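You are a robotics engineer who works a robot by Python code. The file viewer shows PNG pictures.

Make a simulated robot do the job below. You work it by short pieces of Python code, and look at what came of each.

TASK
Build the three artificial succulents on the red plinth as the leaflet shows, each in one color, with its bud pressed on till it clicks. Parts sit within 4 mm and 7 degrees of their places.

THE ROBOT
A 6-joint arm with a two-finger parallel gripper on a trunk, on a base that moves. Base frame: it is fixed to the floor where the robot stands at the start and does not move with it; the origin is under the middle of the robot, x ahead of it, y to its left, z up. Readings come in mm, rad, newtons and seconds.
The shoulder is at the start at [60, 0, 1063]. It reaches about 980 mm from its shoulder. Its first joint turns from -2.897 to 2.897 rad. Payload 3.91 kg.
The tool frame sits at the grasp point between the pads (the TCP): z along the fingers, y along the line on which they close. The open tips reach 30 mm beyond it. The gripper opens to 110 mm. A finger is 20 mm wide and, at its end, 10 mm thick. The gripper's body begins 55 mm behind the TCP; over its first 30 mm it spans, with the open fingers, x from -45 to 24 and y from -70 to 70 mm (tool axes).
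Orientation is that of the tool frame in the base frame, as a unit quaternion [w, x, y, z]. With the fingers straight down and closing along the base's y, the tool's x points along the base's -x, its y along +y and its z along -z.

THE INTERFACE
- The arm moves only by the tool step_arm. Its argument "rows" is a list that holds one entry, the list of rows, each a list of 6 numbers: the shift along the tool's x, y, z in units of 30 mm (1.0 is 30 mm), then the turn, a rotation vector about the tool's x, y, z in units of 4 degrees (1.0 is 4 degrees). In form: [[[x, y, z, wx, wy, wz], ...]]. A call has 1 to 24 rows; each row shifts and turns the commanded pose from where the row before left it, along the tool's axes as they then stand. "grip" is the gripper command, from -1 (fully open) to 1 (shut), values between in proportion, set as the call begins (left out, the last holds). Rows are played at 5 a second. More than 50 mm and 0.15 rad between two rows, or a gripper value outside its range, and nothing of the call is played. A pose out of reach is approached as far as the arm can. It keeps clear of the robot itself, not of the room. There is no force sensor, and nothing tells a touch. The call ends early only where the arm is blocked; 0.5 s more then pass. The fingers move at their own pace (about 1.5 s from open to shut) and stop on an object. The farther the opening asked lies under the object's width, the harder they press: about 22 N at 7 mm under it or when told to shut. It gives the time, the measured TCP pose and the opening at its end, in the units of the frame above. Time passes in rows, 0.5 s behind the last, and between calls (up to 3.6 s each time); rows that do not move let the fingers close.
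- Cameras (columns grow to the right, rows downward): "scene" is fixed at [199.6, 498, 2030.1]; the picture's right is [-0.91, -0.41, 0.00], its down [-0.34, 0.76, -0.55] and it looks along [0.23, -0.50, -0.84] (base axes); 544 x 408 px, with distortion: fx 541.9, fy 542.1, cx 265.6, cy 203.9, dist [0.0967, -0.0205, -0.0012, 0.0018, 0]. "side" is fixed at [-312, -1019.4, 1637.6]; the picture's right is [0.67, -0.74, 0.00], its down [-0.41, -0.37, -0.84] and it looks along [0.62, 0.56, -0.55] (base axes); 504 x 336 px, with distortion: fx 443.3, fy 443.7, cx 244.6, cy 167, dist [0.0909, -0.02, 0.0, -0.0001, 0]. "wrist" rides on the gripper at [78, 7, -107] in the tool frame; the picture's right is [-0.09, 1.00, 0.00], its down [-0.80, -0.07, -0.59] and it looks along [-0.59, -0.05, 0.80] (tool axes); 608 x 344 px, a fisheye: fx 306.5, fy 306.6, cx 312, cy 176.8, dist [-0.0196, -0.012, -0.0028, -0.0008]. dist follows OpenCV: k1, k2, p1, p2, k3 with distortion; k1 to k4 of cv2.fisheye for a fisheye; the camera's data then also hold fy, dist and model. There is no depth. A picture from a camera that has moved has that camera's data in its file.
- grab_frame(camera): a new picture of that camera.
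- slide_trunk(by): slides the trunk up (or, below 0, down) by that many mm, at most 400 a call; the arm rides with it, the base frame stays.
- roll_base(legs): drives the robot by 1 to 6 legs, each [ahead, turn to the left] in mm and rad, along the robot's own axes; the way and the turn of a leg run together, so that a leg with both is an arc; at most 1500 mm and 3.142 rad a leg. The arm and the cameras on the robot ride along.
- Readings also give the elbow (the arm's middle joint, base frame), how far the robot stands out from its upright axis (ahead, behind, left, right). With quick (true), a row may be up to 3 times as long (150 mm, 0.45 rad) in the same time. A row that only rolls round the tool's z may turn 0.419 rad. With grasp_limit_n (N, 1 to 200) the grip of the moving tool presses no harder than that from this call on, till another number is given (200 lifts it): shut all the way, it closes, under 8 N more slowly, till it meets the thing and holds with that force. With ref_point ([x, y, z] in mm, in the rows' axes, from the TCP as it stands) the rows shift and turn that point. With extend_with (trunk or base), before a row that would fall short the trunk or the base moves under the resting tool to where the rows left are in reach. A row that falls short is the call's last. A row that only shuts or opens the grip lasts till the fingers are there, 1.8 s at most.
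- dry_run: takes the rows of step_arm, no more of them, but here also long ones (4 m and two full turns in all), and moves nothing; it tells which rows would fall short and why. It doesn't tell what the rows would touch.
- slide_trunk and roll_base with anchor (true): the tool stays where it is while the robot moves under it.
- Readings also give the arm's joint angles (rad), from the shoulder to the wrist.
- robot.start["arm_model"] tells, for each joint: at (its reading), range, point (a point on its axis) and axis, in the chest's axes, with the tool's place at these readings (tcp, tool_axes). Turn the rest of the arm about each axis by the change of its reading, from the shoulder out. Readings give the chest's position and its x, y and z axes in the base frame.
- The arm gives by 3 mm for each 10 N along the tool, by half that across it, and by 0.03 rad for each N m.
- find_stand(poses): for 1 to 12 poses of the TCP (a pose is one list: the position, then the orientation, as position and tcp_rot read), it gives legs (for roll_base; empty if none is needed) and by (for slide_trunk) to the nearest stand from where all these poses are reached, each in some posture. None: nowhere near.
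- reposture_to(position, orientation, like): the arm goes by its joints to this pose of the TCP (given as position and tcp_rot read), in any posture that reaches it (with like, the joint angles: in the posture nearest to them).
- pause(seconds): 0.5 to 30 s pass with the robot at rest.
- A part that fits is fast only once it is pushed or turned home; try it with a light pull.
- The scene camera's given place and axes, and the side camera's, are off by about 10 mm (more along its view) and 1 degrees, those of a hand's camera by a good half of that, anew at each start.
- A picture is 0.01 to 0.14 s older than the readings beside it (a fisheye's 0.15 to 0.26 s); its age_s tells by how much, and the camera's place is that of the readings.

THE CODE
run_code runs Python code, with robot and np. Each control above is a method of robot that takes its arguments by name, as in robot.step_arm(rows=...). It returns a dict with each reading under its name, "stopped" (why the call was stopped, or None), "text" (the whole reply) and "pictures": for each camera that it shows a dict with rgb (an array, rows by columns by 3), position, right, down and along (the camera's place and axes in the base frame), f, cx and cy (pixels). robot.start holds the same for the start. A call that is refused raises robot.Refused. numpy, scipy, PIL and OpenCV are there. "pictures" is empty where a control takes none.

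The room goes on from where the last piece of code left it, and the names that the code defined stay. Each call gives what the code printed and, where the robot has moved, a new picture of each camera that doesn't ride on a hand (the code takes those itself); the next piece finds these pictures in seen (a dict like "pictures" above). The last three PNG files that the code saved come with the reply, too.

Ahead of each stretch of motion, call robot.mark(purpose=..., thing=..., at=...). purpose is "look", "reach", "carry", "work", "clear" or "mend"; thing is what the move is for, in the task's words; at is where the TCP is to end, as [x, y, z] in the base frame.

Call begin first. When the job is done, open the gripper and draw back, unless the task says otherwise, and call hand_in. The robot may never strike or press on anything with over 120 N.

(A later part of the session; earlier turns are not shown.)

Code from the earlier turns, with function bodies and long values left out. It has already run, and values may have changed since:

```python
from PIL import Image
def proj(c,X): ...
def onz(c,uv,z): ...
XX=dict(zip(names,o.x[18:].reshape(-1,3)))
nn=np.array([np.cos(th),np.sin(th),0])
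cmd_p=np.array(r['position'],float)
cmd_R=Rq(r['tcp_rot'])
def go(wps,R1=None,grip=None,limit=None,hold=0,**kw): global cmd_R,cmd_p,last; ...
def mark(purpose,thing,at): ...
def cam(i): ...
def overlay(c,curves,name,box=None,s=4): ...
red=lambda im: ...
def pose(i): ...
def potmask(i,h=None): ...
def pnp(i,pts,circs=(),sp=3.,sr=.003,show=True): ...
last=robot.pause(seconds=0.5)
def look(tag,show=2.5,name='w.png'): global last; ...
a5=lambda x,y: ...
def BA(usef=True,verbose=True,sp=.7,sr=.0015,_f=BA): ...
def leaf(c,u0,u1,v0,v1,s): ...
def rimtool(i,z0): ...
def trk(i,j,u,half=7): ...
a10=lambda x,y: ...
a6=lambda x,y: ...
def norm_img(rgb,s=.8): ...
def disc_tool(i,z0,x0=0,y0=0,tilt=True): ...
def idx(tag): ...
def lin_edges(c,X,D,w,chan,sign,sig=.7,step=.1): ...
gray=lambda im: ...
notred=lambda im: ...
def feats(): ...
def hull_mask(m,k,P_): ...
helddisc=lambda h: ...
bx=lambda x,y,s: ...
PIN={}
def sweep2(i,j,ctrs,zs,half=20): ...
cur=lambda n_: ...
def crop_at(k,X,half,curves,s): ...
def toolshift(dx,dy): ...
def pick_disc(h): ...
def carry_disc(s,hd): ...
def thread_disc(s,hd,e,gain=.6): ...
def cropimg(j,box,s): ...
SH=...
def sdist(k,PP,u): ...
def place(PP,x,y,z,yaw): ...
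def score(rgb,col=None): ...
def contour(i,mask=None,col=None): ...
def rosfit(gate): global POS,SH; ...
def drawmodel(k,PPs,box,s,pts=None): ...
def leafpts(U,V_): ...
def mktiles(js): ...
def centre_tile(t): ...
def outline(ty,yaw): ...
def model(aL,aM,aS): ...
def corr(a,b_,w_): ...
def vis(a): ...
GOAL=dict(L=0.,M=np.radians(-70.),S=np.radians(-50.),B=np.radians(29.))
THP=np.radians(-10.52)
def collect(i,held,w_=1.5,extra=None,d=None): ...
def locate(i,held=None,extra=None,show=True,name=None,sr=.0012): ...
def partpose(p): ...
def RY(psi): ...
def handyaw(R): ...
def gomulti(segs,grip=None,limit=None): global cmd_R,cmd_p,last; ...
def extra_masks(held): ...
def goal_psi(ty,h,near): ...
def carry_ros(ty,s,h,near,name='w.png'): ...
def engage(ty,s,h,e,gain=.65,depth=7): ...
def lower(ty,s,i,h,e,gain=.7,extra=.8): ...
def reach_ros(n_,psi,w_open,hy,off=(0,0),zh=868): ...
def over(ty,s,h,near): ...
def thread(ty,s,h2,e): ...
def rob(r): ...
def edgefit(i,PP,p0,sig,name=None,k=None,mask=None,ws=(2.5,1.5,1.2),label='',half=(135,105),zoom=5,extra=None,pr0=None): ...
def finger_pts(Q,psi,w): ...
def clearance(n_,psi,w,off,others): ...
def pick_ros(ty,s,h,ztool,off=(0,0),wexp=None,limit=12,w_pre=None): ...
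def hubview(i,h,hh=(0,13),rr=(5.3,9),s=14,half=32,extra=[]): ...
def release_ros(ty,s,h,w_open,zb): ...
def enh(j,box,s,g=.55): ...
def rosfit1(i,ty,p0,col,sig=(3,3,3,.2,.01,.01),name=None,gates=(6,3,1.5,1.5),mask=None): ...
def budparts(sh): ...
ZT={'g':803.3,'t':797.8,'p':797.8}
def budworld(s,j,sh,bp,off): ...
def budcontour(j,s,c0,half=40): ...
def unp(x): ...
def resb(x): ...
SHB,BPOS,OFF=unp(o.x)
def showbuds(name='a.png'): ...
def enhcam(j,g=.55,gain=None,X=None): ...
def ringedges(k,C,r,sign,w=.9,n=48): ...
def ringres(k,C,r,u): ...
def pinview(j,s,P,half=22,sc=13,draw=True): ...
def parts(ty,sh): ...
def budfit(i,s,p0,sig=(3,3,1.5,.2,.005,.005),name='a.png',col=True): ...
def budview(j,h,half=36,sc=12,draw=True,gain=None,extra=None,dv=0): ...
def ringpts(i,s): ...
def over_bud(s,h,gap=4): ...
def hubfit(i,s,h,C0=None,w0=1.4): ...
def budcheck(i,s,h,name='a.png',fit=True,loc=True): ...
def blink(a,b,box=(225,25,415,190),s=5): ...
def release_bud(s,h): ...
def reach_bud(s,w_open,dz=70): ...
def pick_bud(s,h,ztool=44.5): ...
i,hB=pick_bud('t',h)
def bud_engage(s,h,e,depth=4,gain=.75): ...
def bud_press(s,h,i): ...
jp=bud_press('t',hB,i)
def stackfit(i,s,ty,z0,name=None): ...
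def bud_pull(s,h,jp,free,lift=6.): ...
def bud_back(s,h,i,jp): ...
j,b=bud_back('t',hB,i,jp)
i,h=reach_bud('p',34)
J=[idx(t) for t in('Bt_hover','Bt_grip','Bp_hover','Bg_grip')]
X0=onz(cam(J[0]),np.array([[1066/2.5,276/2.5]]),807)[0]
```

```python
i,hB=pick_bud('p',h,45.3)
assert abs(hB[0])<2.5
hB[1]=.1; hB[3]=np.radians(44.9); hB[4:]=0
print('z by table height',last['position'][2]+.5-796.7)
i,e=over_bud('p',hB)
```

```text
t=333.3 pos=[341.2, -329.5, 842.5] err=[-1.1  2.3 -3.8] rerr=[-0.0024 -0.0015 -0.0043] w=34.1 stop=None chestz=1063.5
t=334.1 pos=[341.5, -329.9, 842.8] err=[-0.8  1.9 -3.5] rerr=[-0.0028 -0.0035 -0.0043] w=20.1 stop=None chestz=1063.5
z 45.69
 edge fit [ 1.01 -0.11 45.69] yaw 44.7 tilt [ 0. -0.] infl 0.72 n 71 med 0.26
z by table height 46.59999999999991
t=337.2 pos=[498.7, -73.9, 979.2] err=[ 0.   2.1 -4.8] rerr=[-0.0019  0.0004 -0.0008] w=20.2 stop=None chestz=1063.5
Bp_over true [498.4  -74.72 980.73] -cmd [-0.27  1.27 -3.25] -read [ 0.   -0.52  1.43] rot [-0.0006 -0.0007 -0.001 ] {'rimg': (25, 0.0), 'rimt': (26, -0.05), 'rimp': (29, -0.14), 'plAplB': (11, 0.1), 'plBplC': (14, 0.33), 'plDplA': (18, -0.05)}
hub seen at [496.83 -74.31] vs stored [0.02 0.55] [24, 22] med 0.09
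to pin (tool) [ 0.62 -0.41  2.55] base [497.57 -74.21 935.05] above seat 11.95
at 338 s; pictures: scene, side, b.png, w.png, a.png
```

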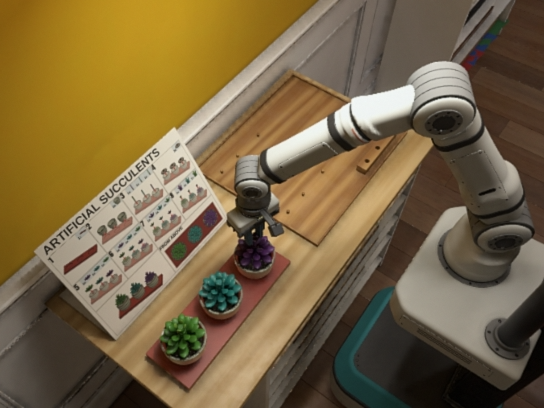

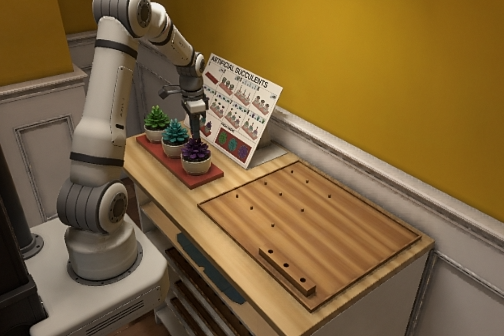

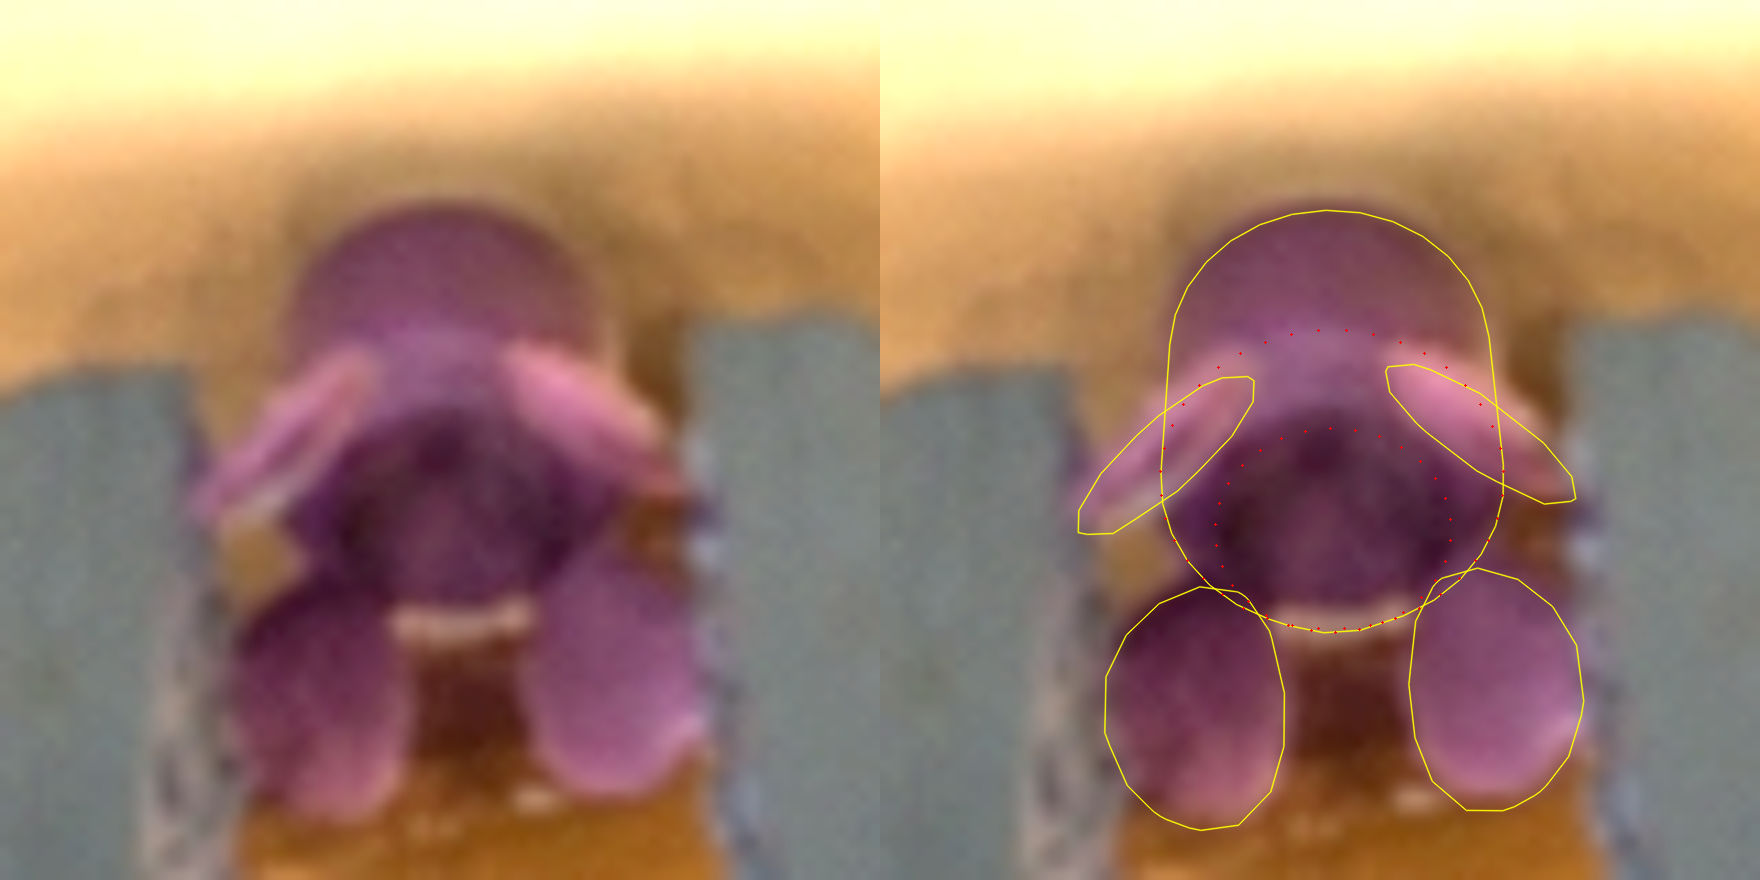

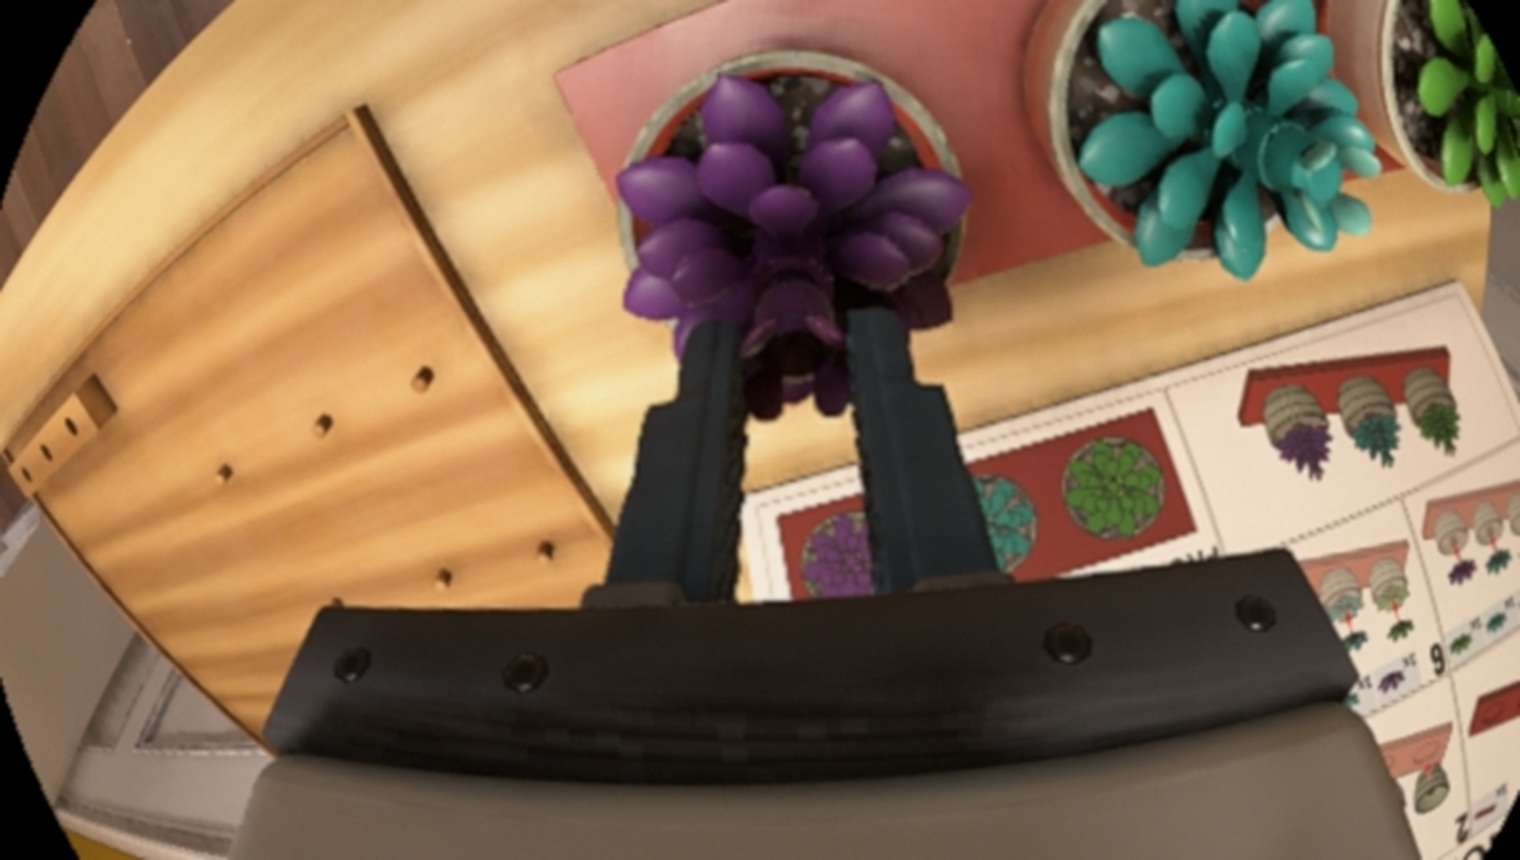

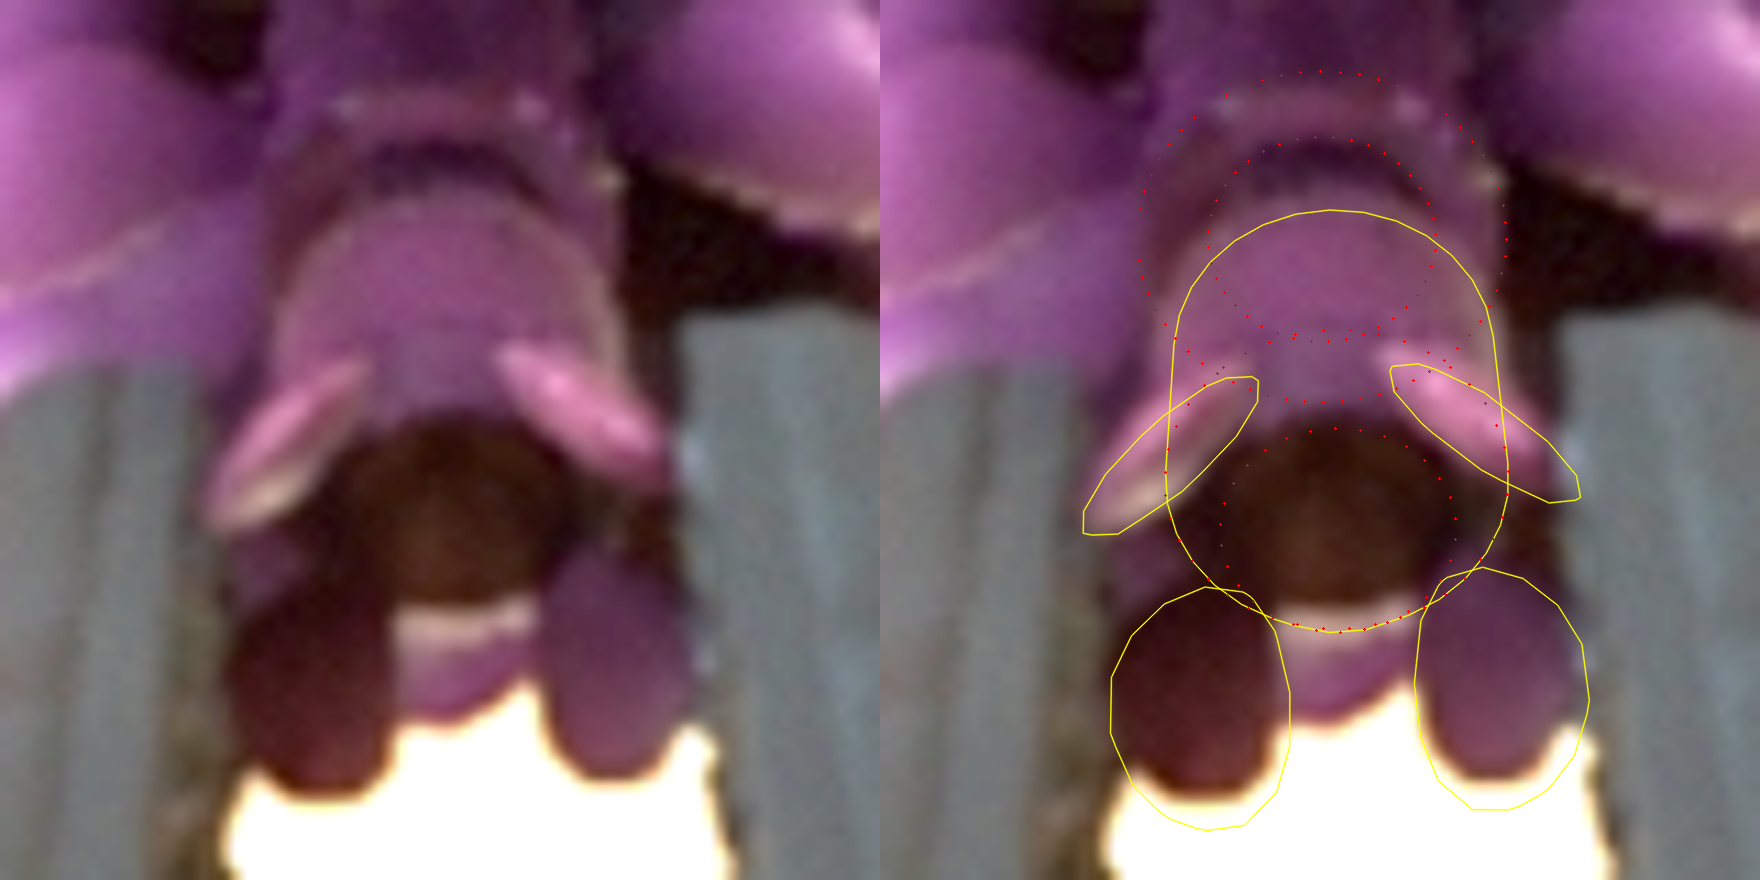

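```python
hB[:3]=[1.05,-.1,47.0]; PIN['p'][:2]=[496.83,-74.31]
t_,R_=pose(i); e=R_.T@(PIN['p']-t_)-hB[:3]; print(e.round(2))
T=cmd_p+cmd_R@np.r_[e[:2]*.65,0]; z=cmd_p[2]-e[2]-4.5
go([[T[0],T[1],cmd_p[2]-.8],[T[0],T[1],z]],None,v=2.2,acc=2,blend=.7)
i=look('Bp_on',0); e=budcheck(i,'p',hB,fit=False); j_on=i
```

```text
[ 0.58 -0.21  1.23]
t=338.9 pos=[499.4, -74.5, 974.1] err=[ 1.1  1.4 -4.2] rerr=[-0.0019  0.0004 -0.0008] w=20.2 stop=None chestz=1063.5
Bp_on true [498.56 -74.82 975.34] -cmd [ 0.28  1.13 -2.92] -read [-0.74 -0.22  1.04] rot [-0.0007 -0.0006 -0.0007] {'rimg': (24, 0.04), 'rimt': (26, -0.0), 'rimp': (26, -0.15), 'plAplB': (11, 0.09), 'plBplC': (14, 0.28), 'plDplA': (16, -0.09)}
to pin (tool) [ 0.76 -0.18 -4.16] base [497.6  -74.48 928.34] above seat 5.24
at 339 s; pictures: scene, side, a.png
```

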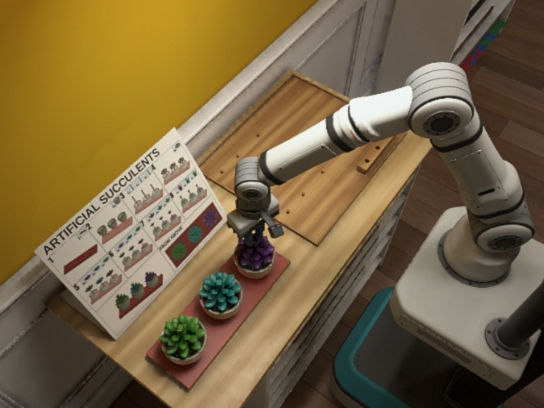

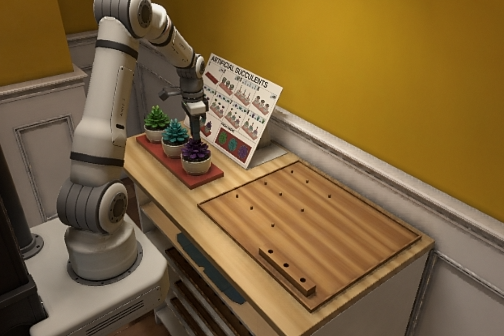

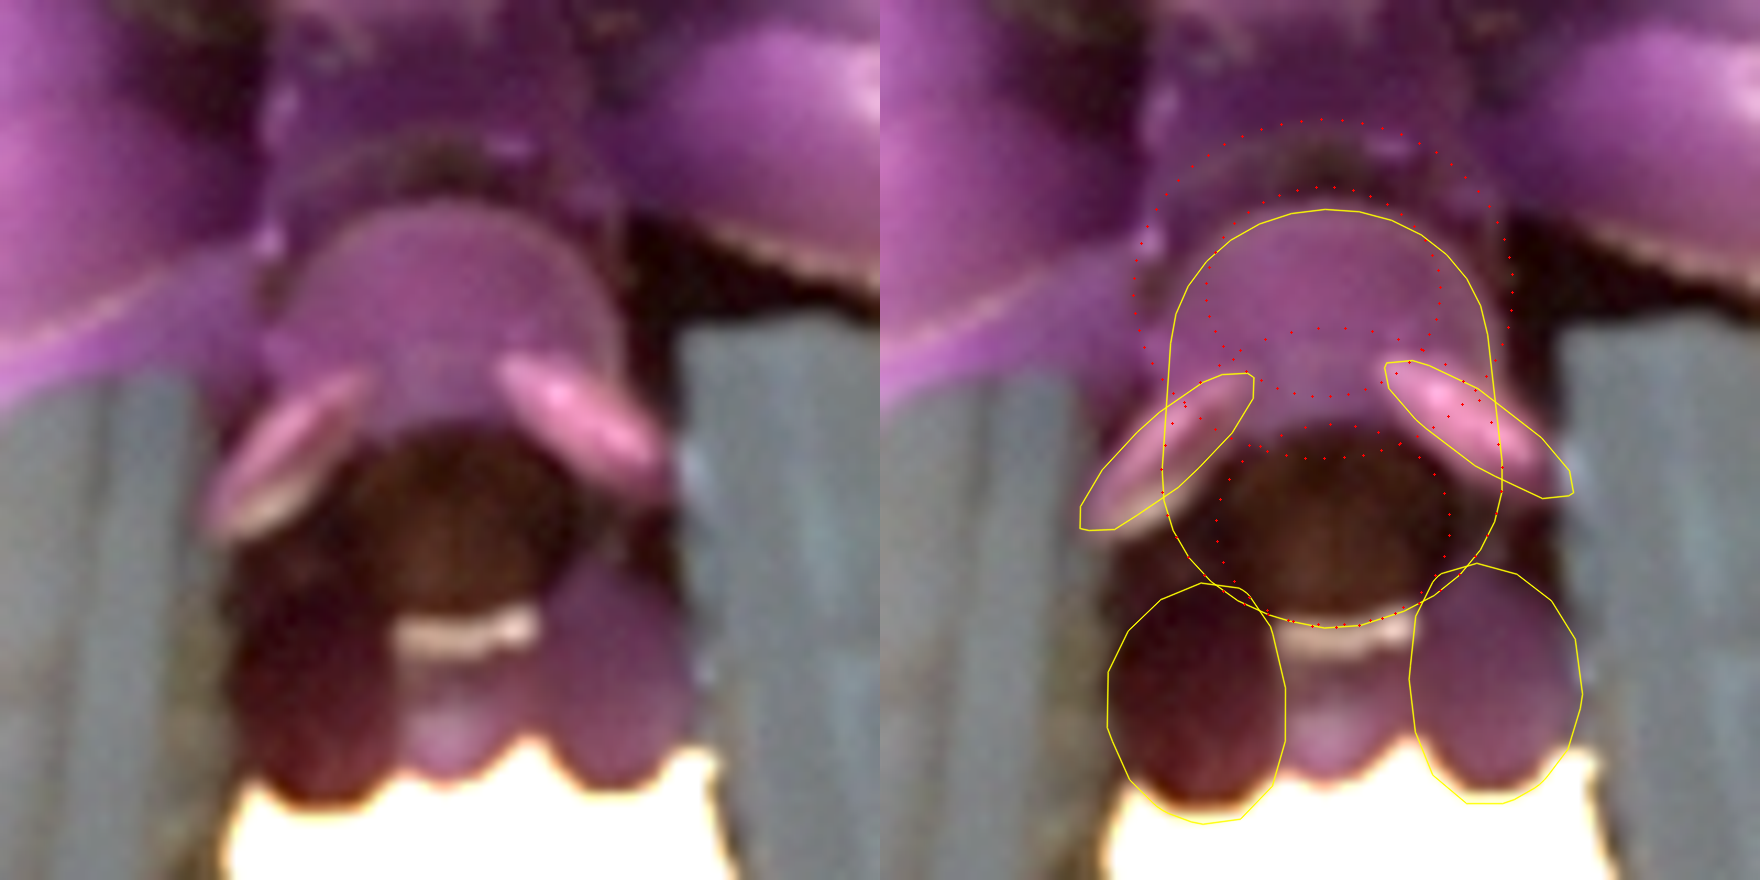

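```python
jp=bud_press('p',hB,i)
stackfit(j_on,'p','L',884.5); stackfit(jp,'p','L',884.5)
```

```text
t=341.0 pos=[499.3, -73.5, 969.2] err=[1.1 2.5 4.4] rerr=[ 0.0026 -0.0067  0.0011] w=20.2 stop=None chestz=1062.6
Bp_press true [498.34 -74.03 969.88] -cmd [0.16 1.98 5.06] -read [-1.06 -0.63  0.68] rot [ 0.002  -0.0045  0.0001] {'rimg': (24, 0.05), 'rimt': (25, -0.1), 'rimp': (24, -0.36), 'plAplB': (11, 0.12), 'plBplC': (14, 0.28), 'plDplA': (15, -0.11)}
to pin (tool) [ 0.3  -0.95 -9.63] base [497.56 -73.57 922.87] above seat -0.23
Bp_on L edge fit [ 2.59 -0.3  89.94] yaw 15.0 tilt [-0.3  0.2] infl -0.79 n 234 med 0.25
   base [496.14 -74.03 885.4 ] off [-1.28  0.56] yaw err -0.3
Bp_press L edge fit [ 2.4  -1.03 83.85] yaw 15.0 tilt [-0.5  0.3] infl -1.01 n 249 med 0.25
   base [496.11 -73.74 886.01] off [-1.31  0.84] yaw err -0.2
at 341 s; pictures: scene, side, a.png
```

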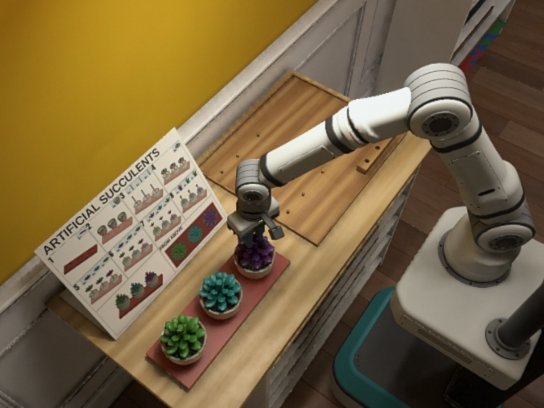

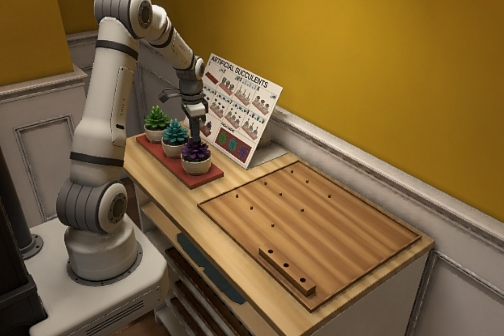

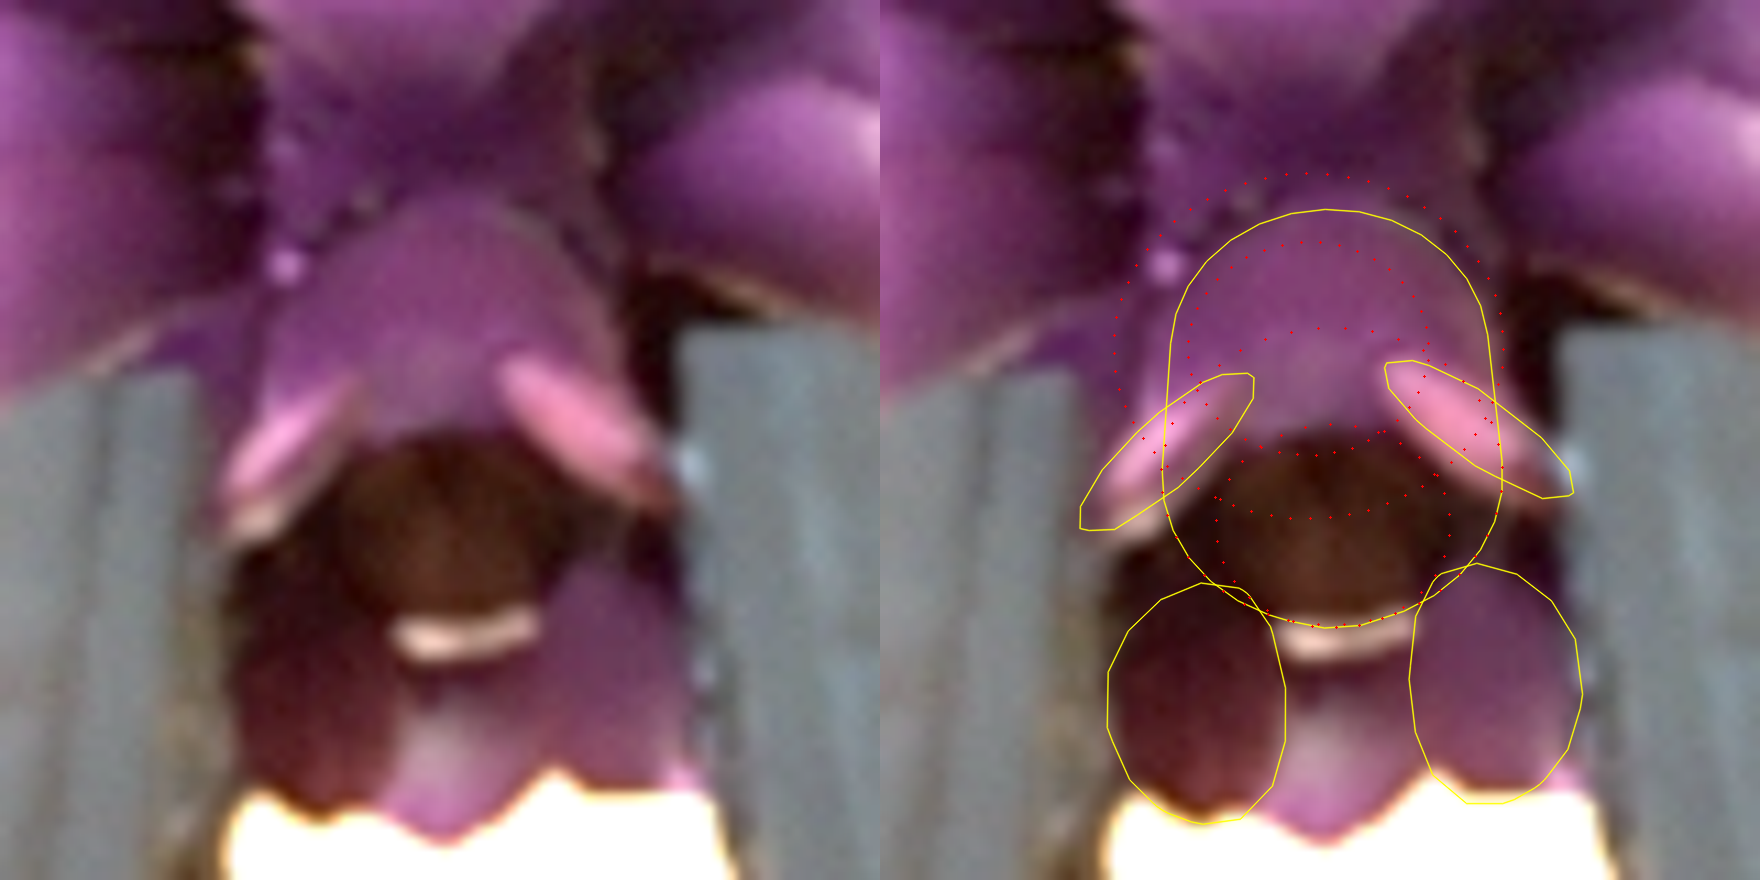

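```python
i=bud_pull('p',hB,jp,-3.0,lift=6.5)
Image.fromarray(blink(j_on,i)).save('b.png')
stackfit(i,'p','L',887)
for j in(j_on,jp,i): stackfit(j,'p','M',899.5)
```

```text
give 8.1
t=342.9 pos=[497.2, -74.7, 974.9] err=[-1.   1.3 -4.5] rerr=[ 0.0019 -0.0004 -0.0008] w=20.2 stop=None chestz=1062.9
Bp_pull true [498.56 -74.52 976.15] -cmd [ 0.39  1.48 -3.23] -read [1.26 0.18 1.35] rot [ 0.0013 -0.0004 -0.0001] {'rimg': (23, 0.01), 'rimt': (28, 0.0), 'rimp': (25, 0.0), 'plAplB': (11, -0.0), 'plBplC': (14, -0.0), 'plDplA': (16, -0.0)}
to pin (tool) [ 0.59 -0.52 -3.35] base [497.59 -74.09 929.15] above seat 6.05
Bp_pull L edge fit [ 2.54 -0.79 87.16] yaw 15.0 tilt [-0.4  0.3] infl -0.95 n 242 med 0.24
   base [495.96 -74.01 888.99] off [-1.46  0.57] yaw err -0.2
Bp_on M edge fit [ 1.74 -0.63 76.98] yaw 48.4 tilt [0.1 0. ] infl -0.06 n 183 med 0.28
   base [496.76 -74.69 898.35] off [-0.66 -0.1 ] yaw err 0.3
Bp_press M edge fit [ 1.47 -0.66 70.54] yaw 48.1 tilt [ 0.1 -0.1] infl 0.13 n 167 med 0.23
   base [497.04 -73.84 899.33] off [-0.38  0.75] yaw err 0.0
Bp_pull M edge fit [ 1.3  -0.31 74.86] yaw 48.0 tilt [ 0.2 -0. ] infl 0.16 n 156 med 0.27
   base [497.28 -74.14 901.29] off [-0.14  0.45] yaw err -0.1
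at 343 s; pictures: scene, side, a.png, b.png
```

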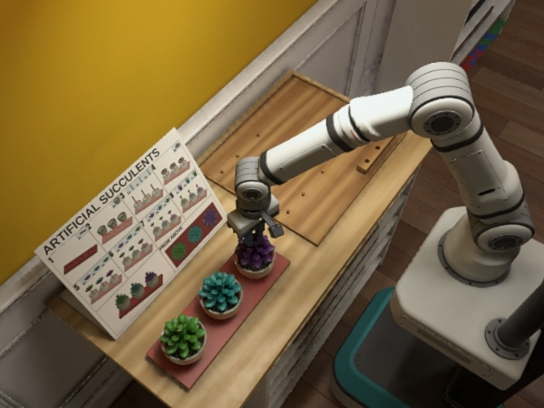

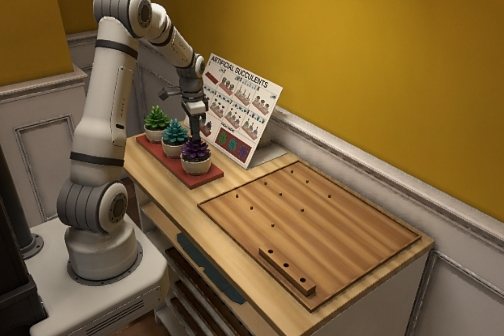

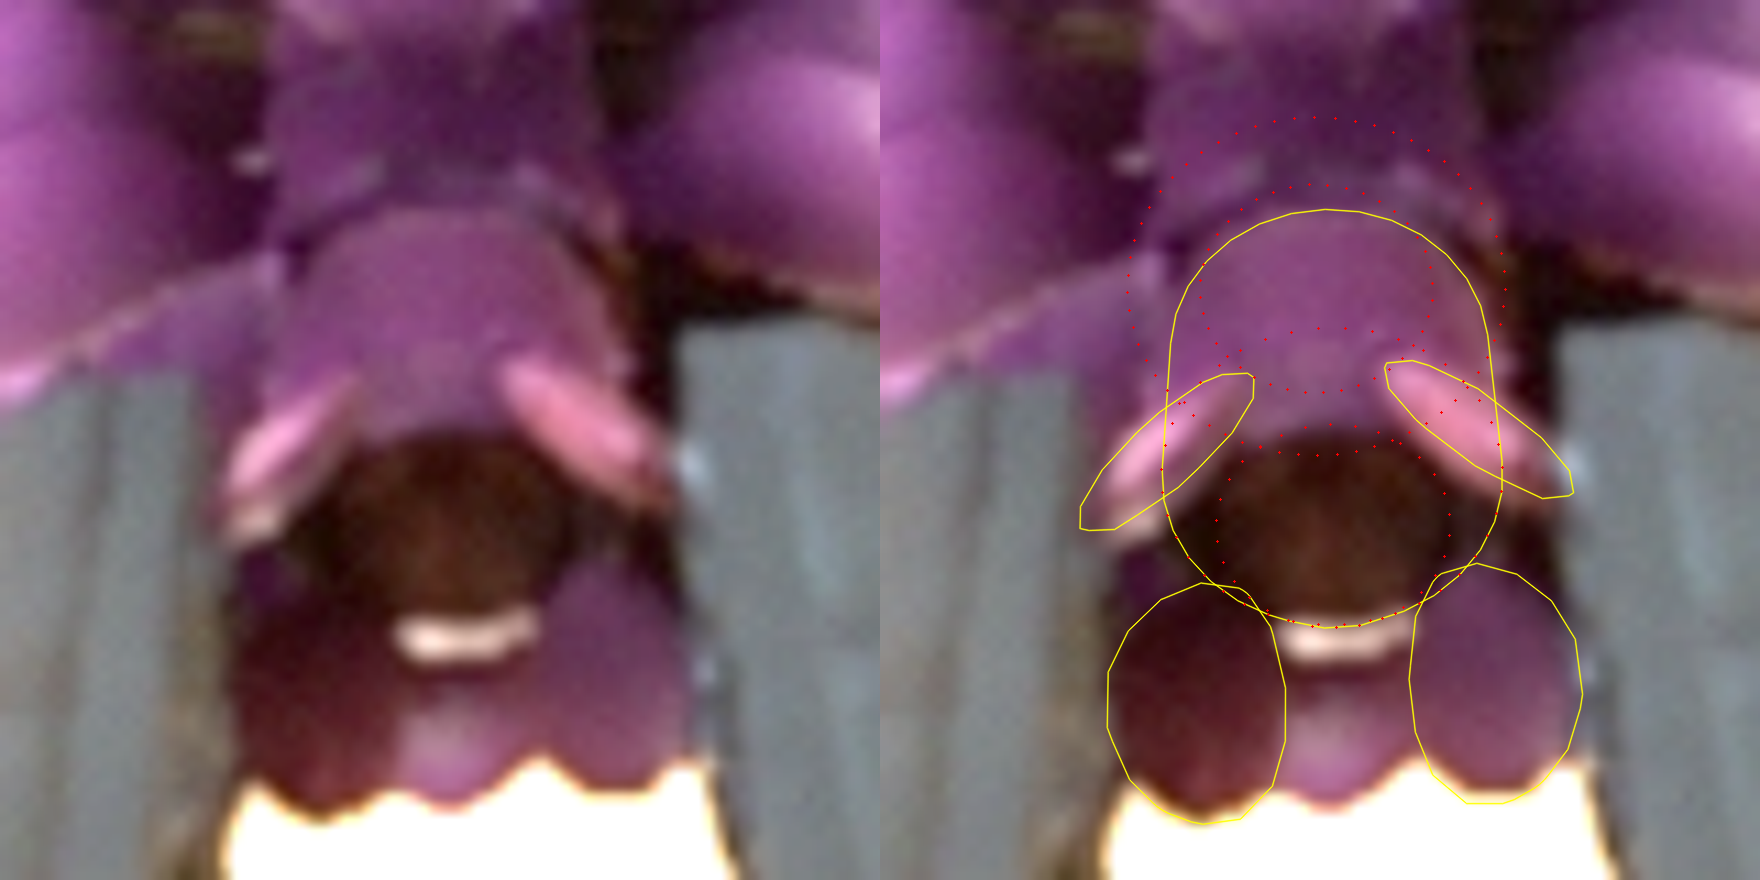

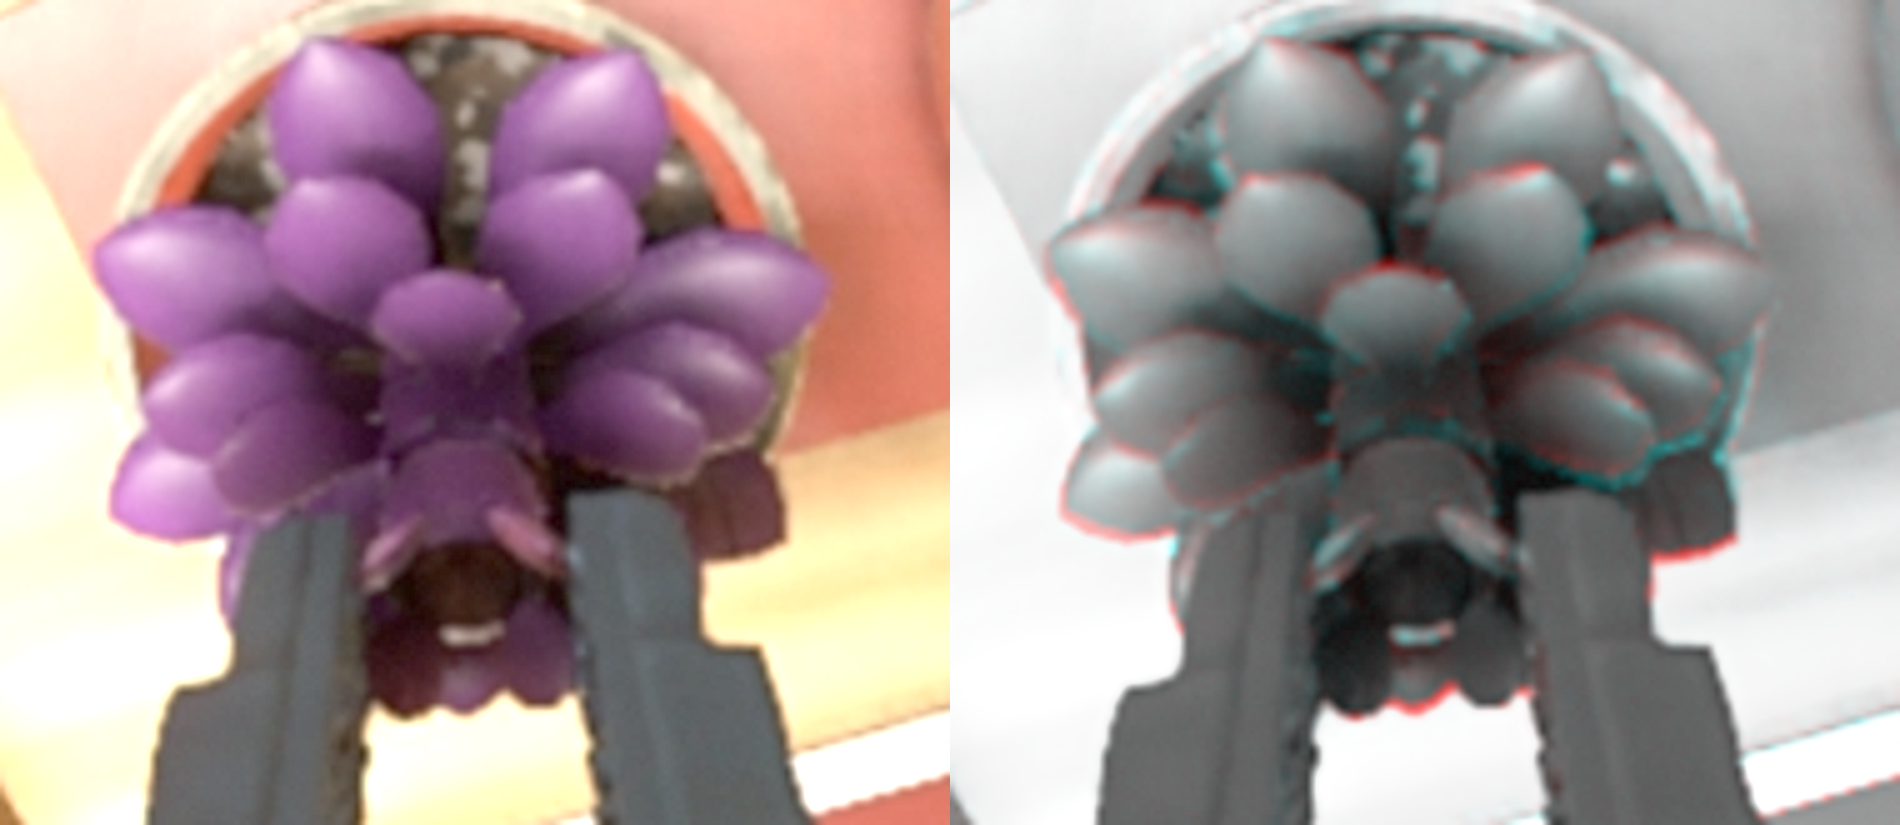

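```python
j,b=bud_back('p',hB,i,jp)
assert b[2]<887
release_bud('p',hB)
```

```text
t=344.4 pos=[497.6, -74.0, 968.8] err=[-0.6  2.  -4. ] rerr=[ 0.     -0.     -0.0008] w=20.2 stop=None chestz=1062.9
Bp_back true [498.71 -74.27 970.07] -cmd [ 0.54  1.73 -2.74] -read [ 1.21 -0.27  1.27] rot [ 0.0001 -0.0001 -0.0001] {'rimg': (22, 0.03), 'rimt': (26, -0.01), 'rimp': (27, 0.14), 'plAplB': (11, -0.0), 'plBplC': (14, -0.0), 'plDplA': (15, -0.0)}
to pin (tool) [ 0.63 -0.75 -9.43] base [497.73 -73.9  923.07] above seat -0.03
Bp_back L edge fit [ 2.89 -0.85 84.19] yaw 15.0 tilt [-0.4  0.2] infl -1.05 n 249 med 0.25
   base [495.75 -73.77 885.88] off [-1.67  0.81] yaw err -0.2
t=345.6 pos=[497.7, -74.0, 968.6] err=[-0.5  2.  -4.2] rerr=[ 0.     -0.     -0.0008] w=33.9 stop=None chestz=1062.9
Bp_rel true [498.86 -74.27 969.93] -cmd [ 0.69  1.73 -2.88] -read [ 1.16 -0.27  1.33] rot [ 0.0001 -0.     -0.    ] {'rimg': (23, 0.01), 'rimt': (26, -0.0), 'rimp': (27, 0.14), 'plAplB': (11, -0.01), 'plBplC': (14, -0.0), 'plDplA': (15, 0.09)}
base [497.87 -73.9  922.2 ] off [0.45 0.69] yaw 29.7
at 346 s; pictures: scene, side, a.png, b.png
```

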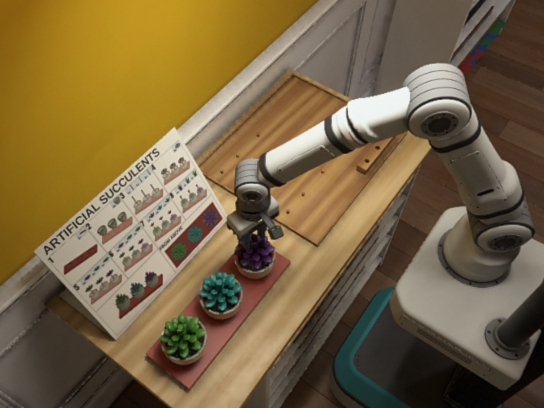

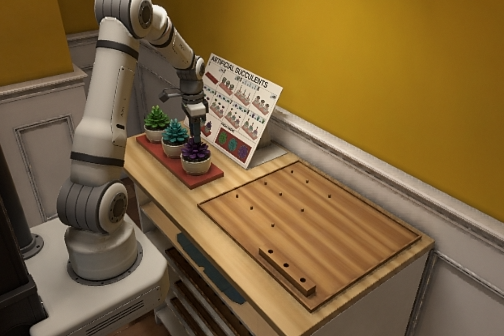

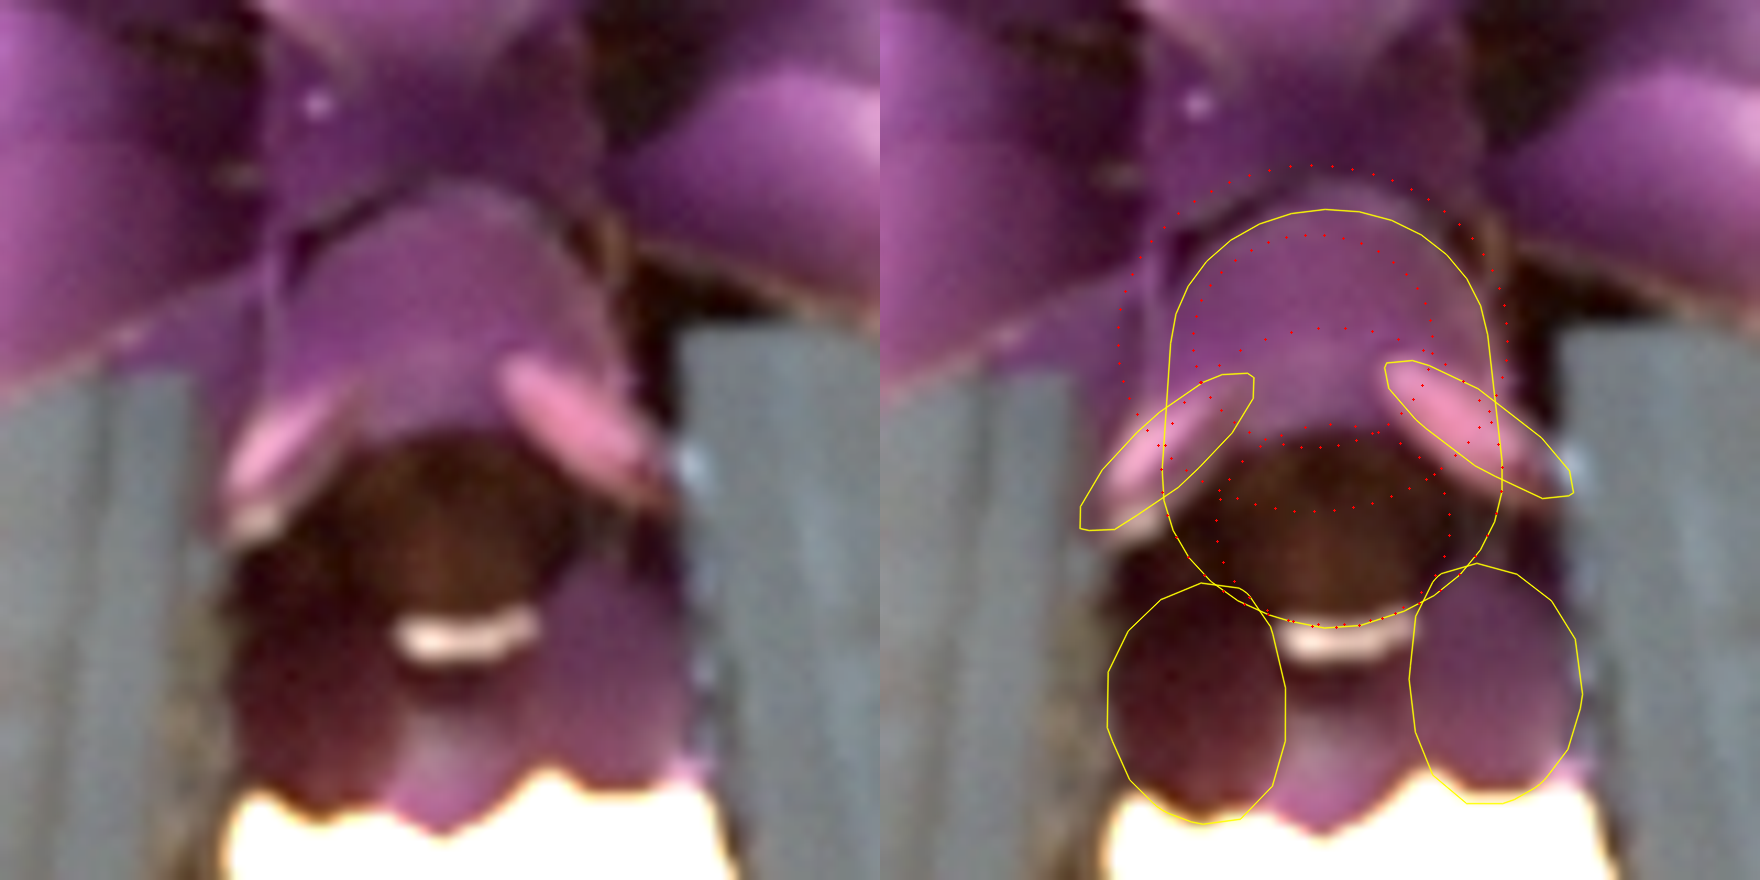

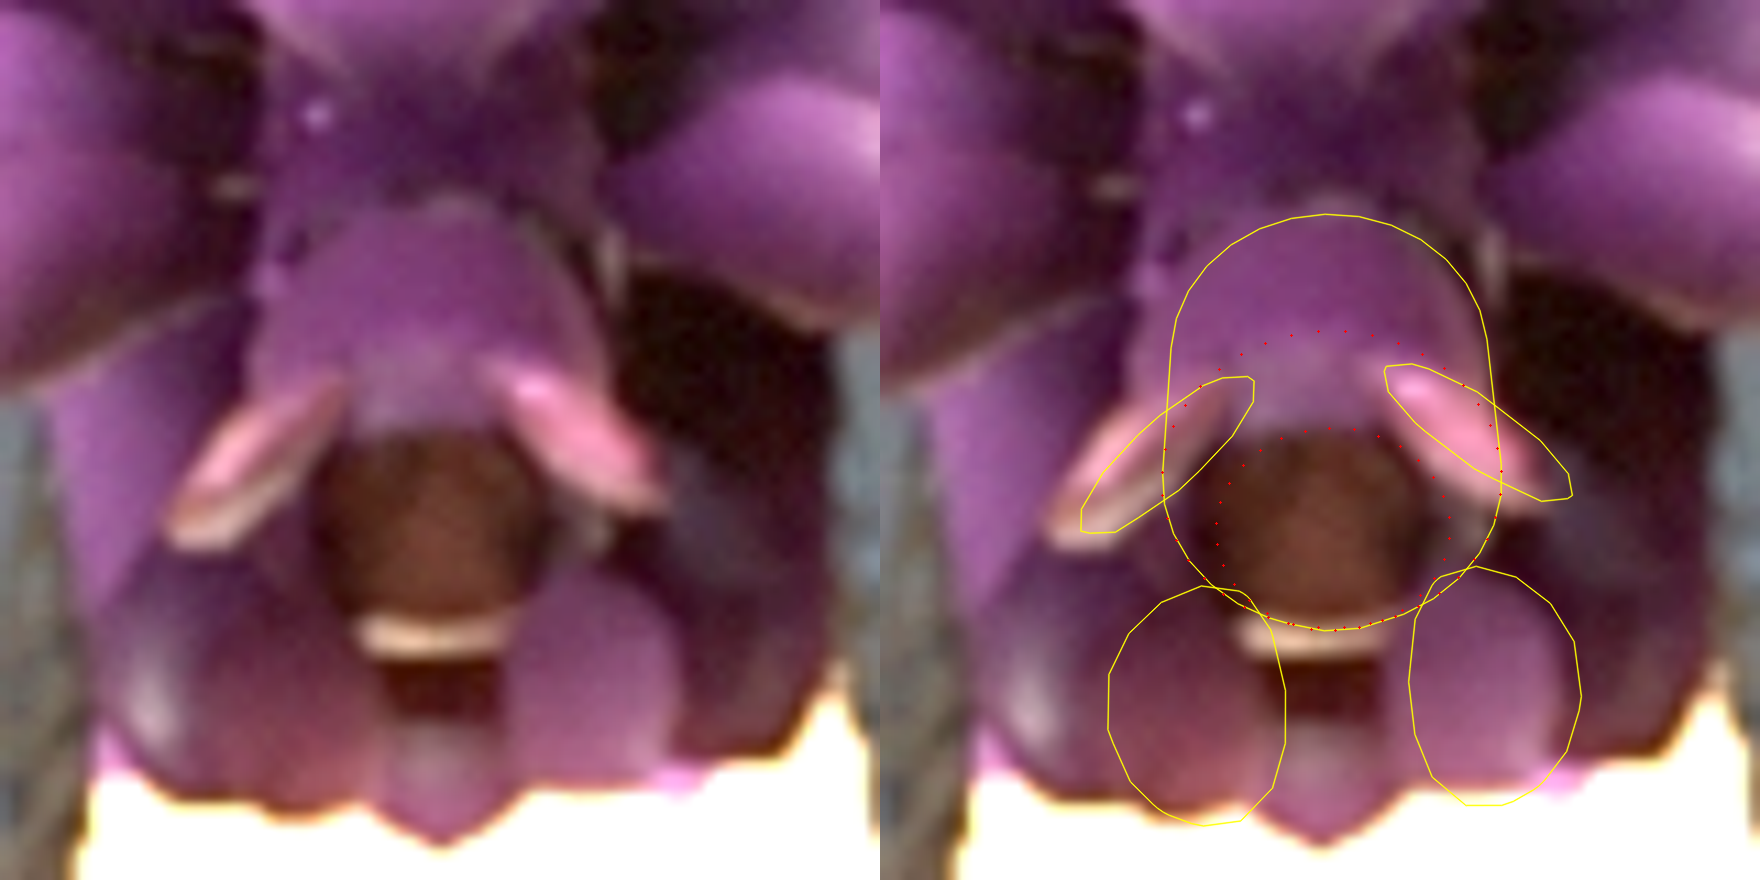

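```python
p=cmd_p.copy(); T=np.r_[XX['rimt'][:2]-12*nn[:2],1095]
mark('clear','three succulents',list(map(float,T)))
go([[p[0],p[1],1060],T],RY(np.radians(5)),v=42,acc=14,blend=45,rot=(.3,1),grip=-1,limit=200)
i=look('final',2.5)
t_,R_=locate(i,None,extra_masks(None))
k=cam(i)
Q=[place(parts(ty,SH[ty]),*XX['rim'+s][:2],{'L':884.5,'M':898.5,'S':911,'B':922.5}[ty],GOAL[ty]+THP) for s in 'gtp' for ty in 'LMSB']
c=proj(k,np.array([[*XX['rim'+s][:2],900] for s in 'ptg'])).astype(int)
top=[];bot=[]
for a,s in enumerate('ptg'):
    box=(c[a,0]-62,c[a,1]-62,c[a,0]+62,c[a,1]+62); top.append(overlay(k,[],None,box,5)); bot.append(drawmodel(k,Q,box,5))
Image.fromarray(np.vstack([np.hstack(top),np.hstack(bot)])).save('a.png')
```

```text
t=347.7 pos=[511.1, 57.5, 1091.2] err=[ 1.5  1.9 -3.8] rerr=[-0.0039  0.0022 -0.0017] w=109.9 stop=None chestz=1062.9
final true [ 510.72   57.7  1092.34] -cmd [ 1.08  2.05 -2.66] -read [-0.38  0.7   1.34] rot [-0.0009  0.0014 -0.0034] {'rimg': (31, 0.17), 'rimt': (25, -0.48), 'rimp': (29, -0.06), 'plAplB': (8, -0.29), 'plBplC': (75, 0.15), 'plCplD': (8, -0.09), 'plDplA': (32, 0.27)}
at 348 s; pictures: scene, side, w.png, a.png
```

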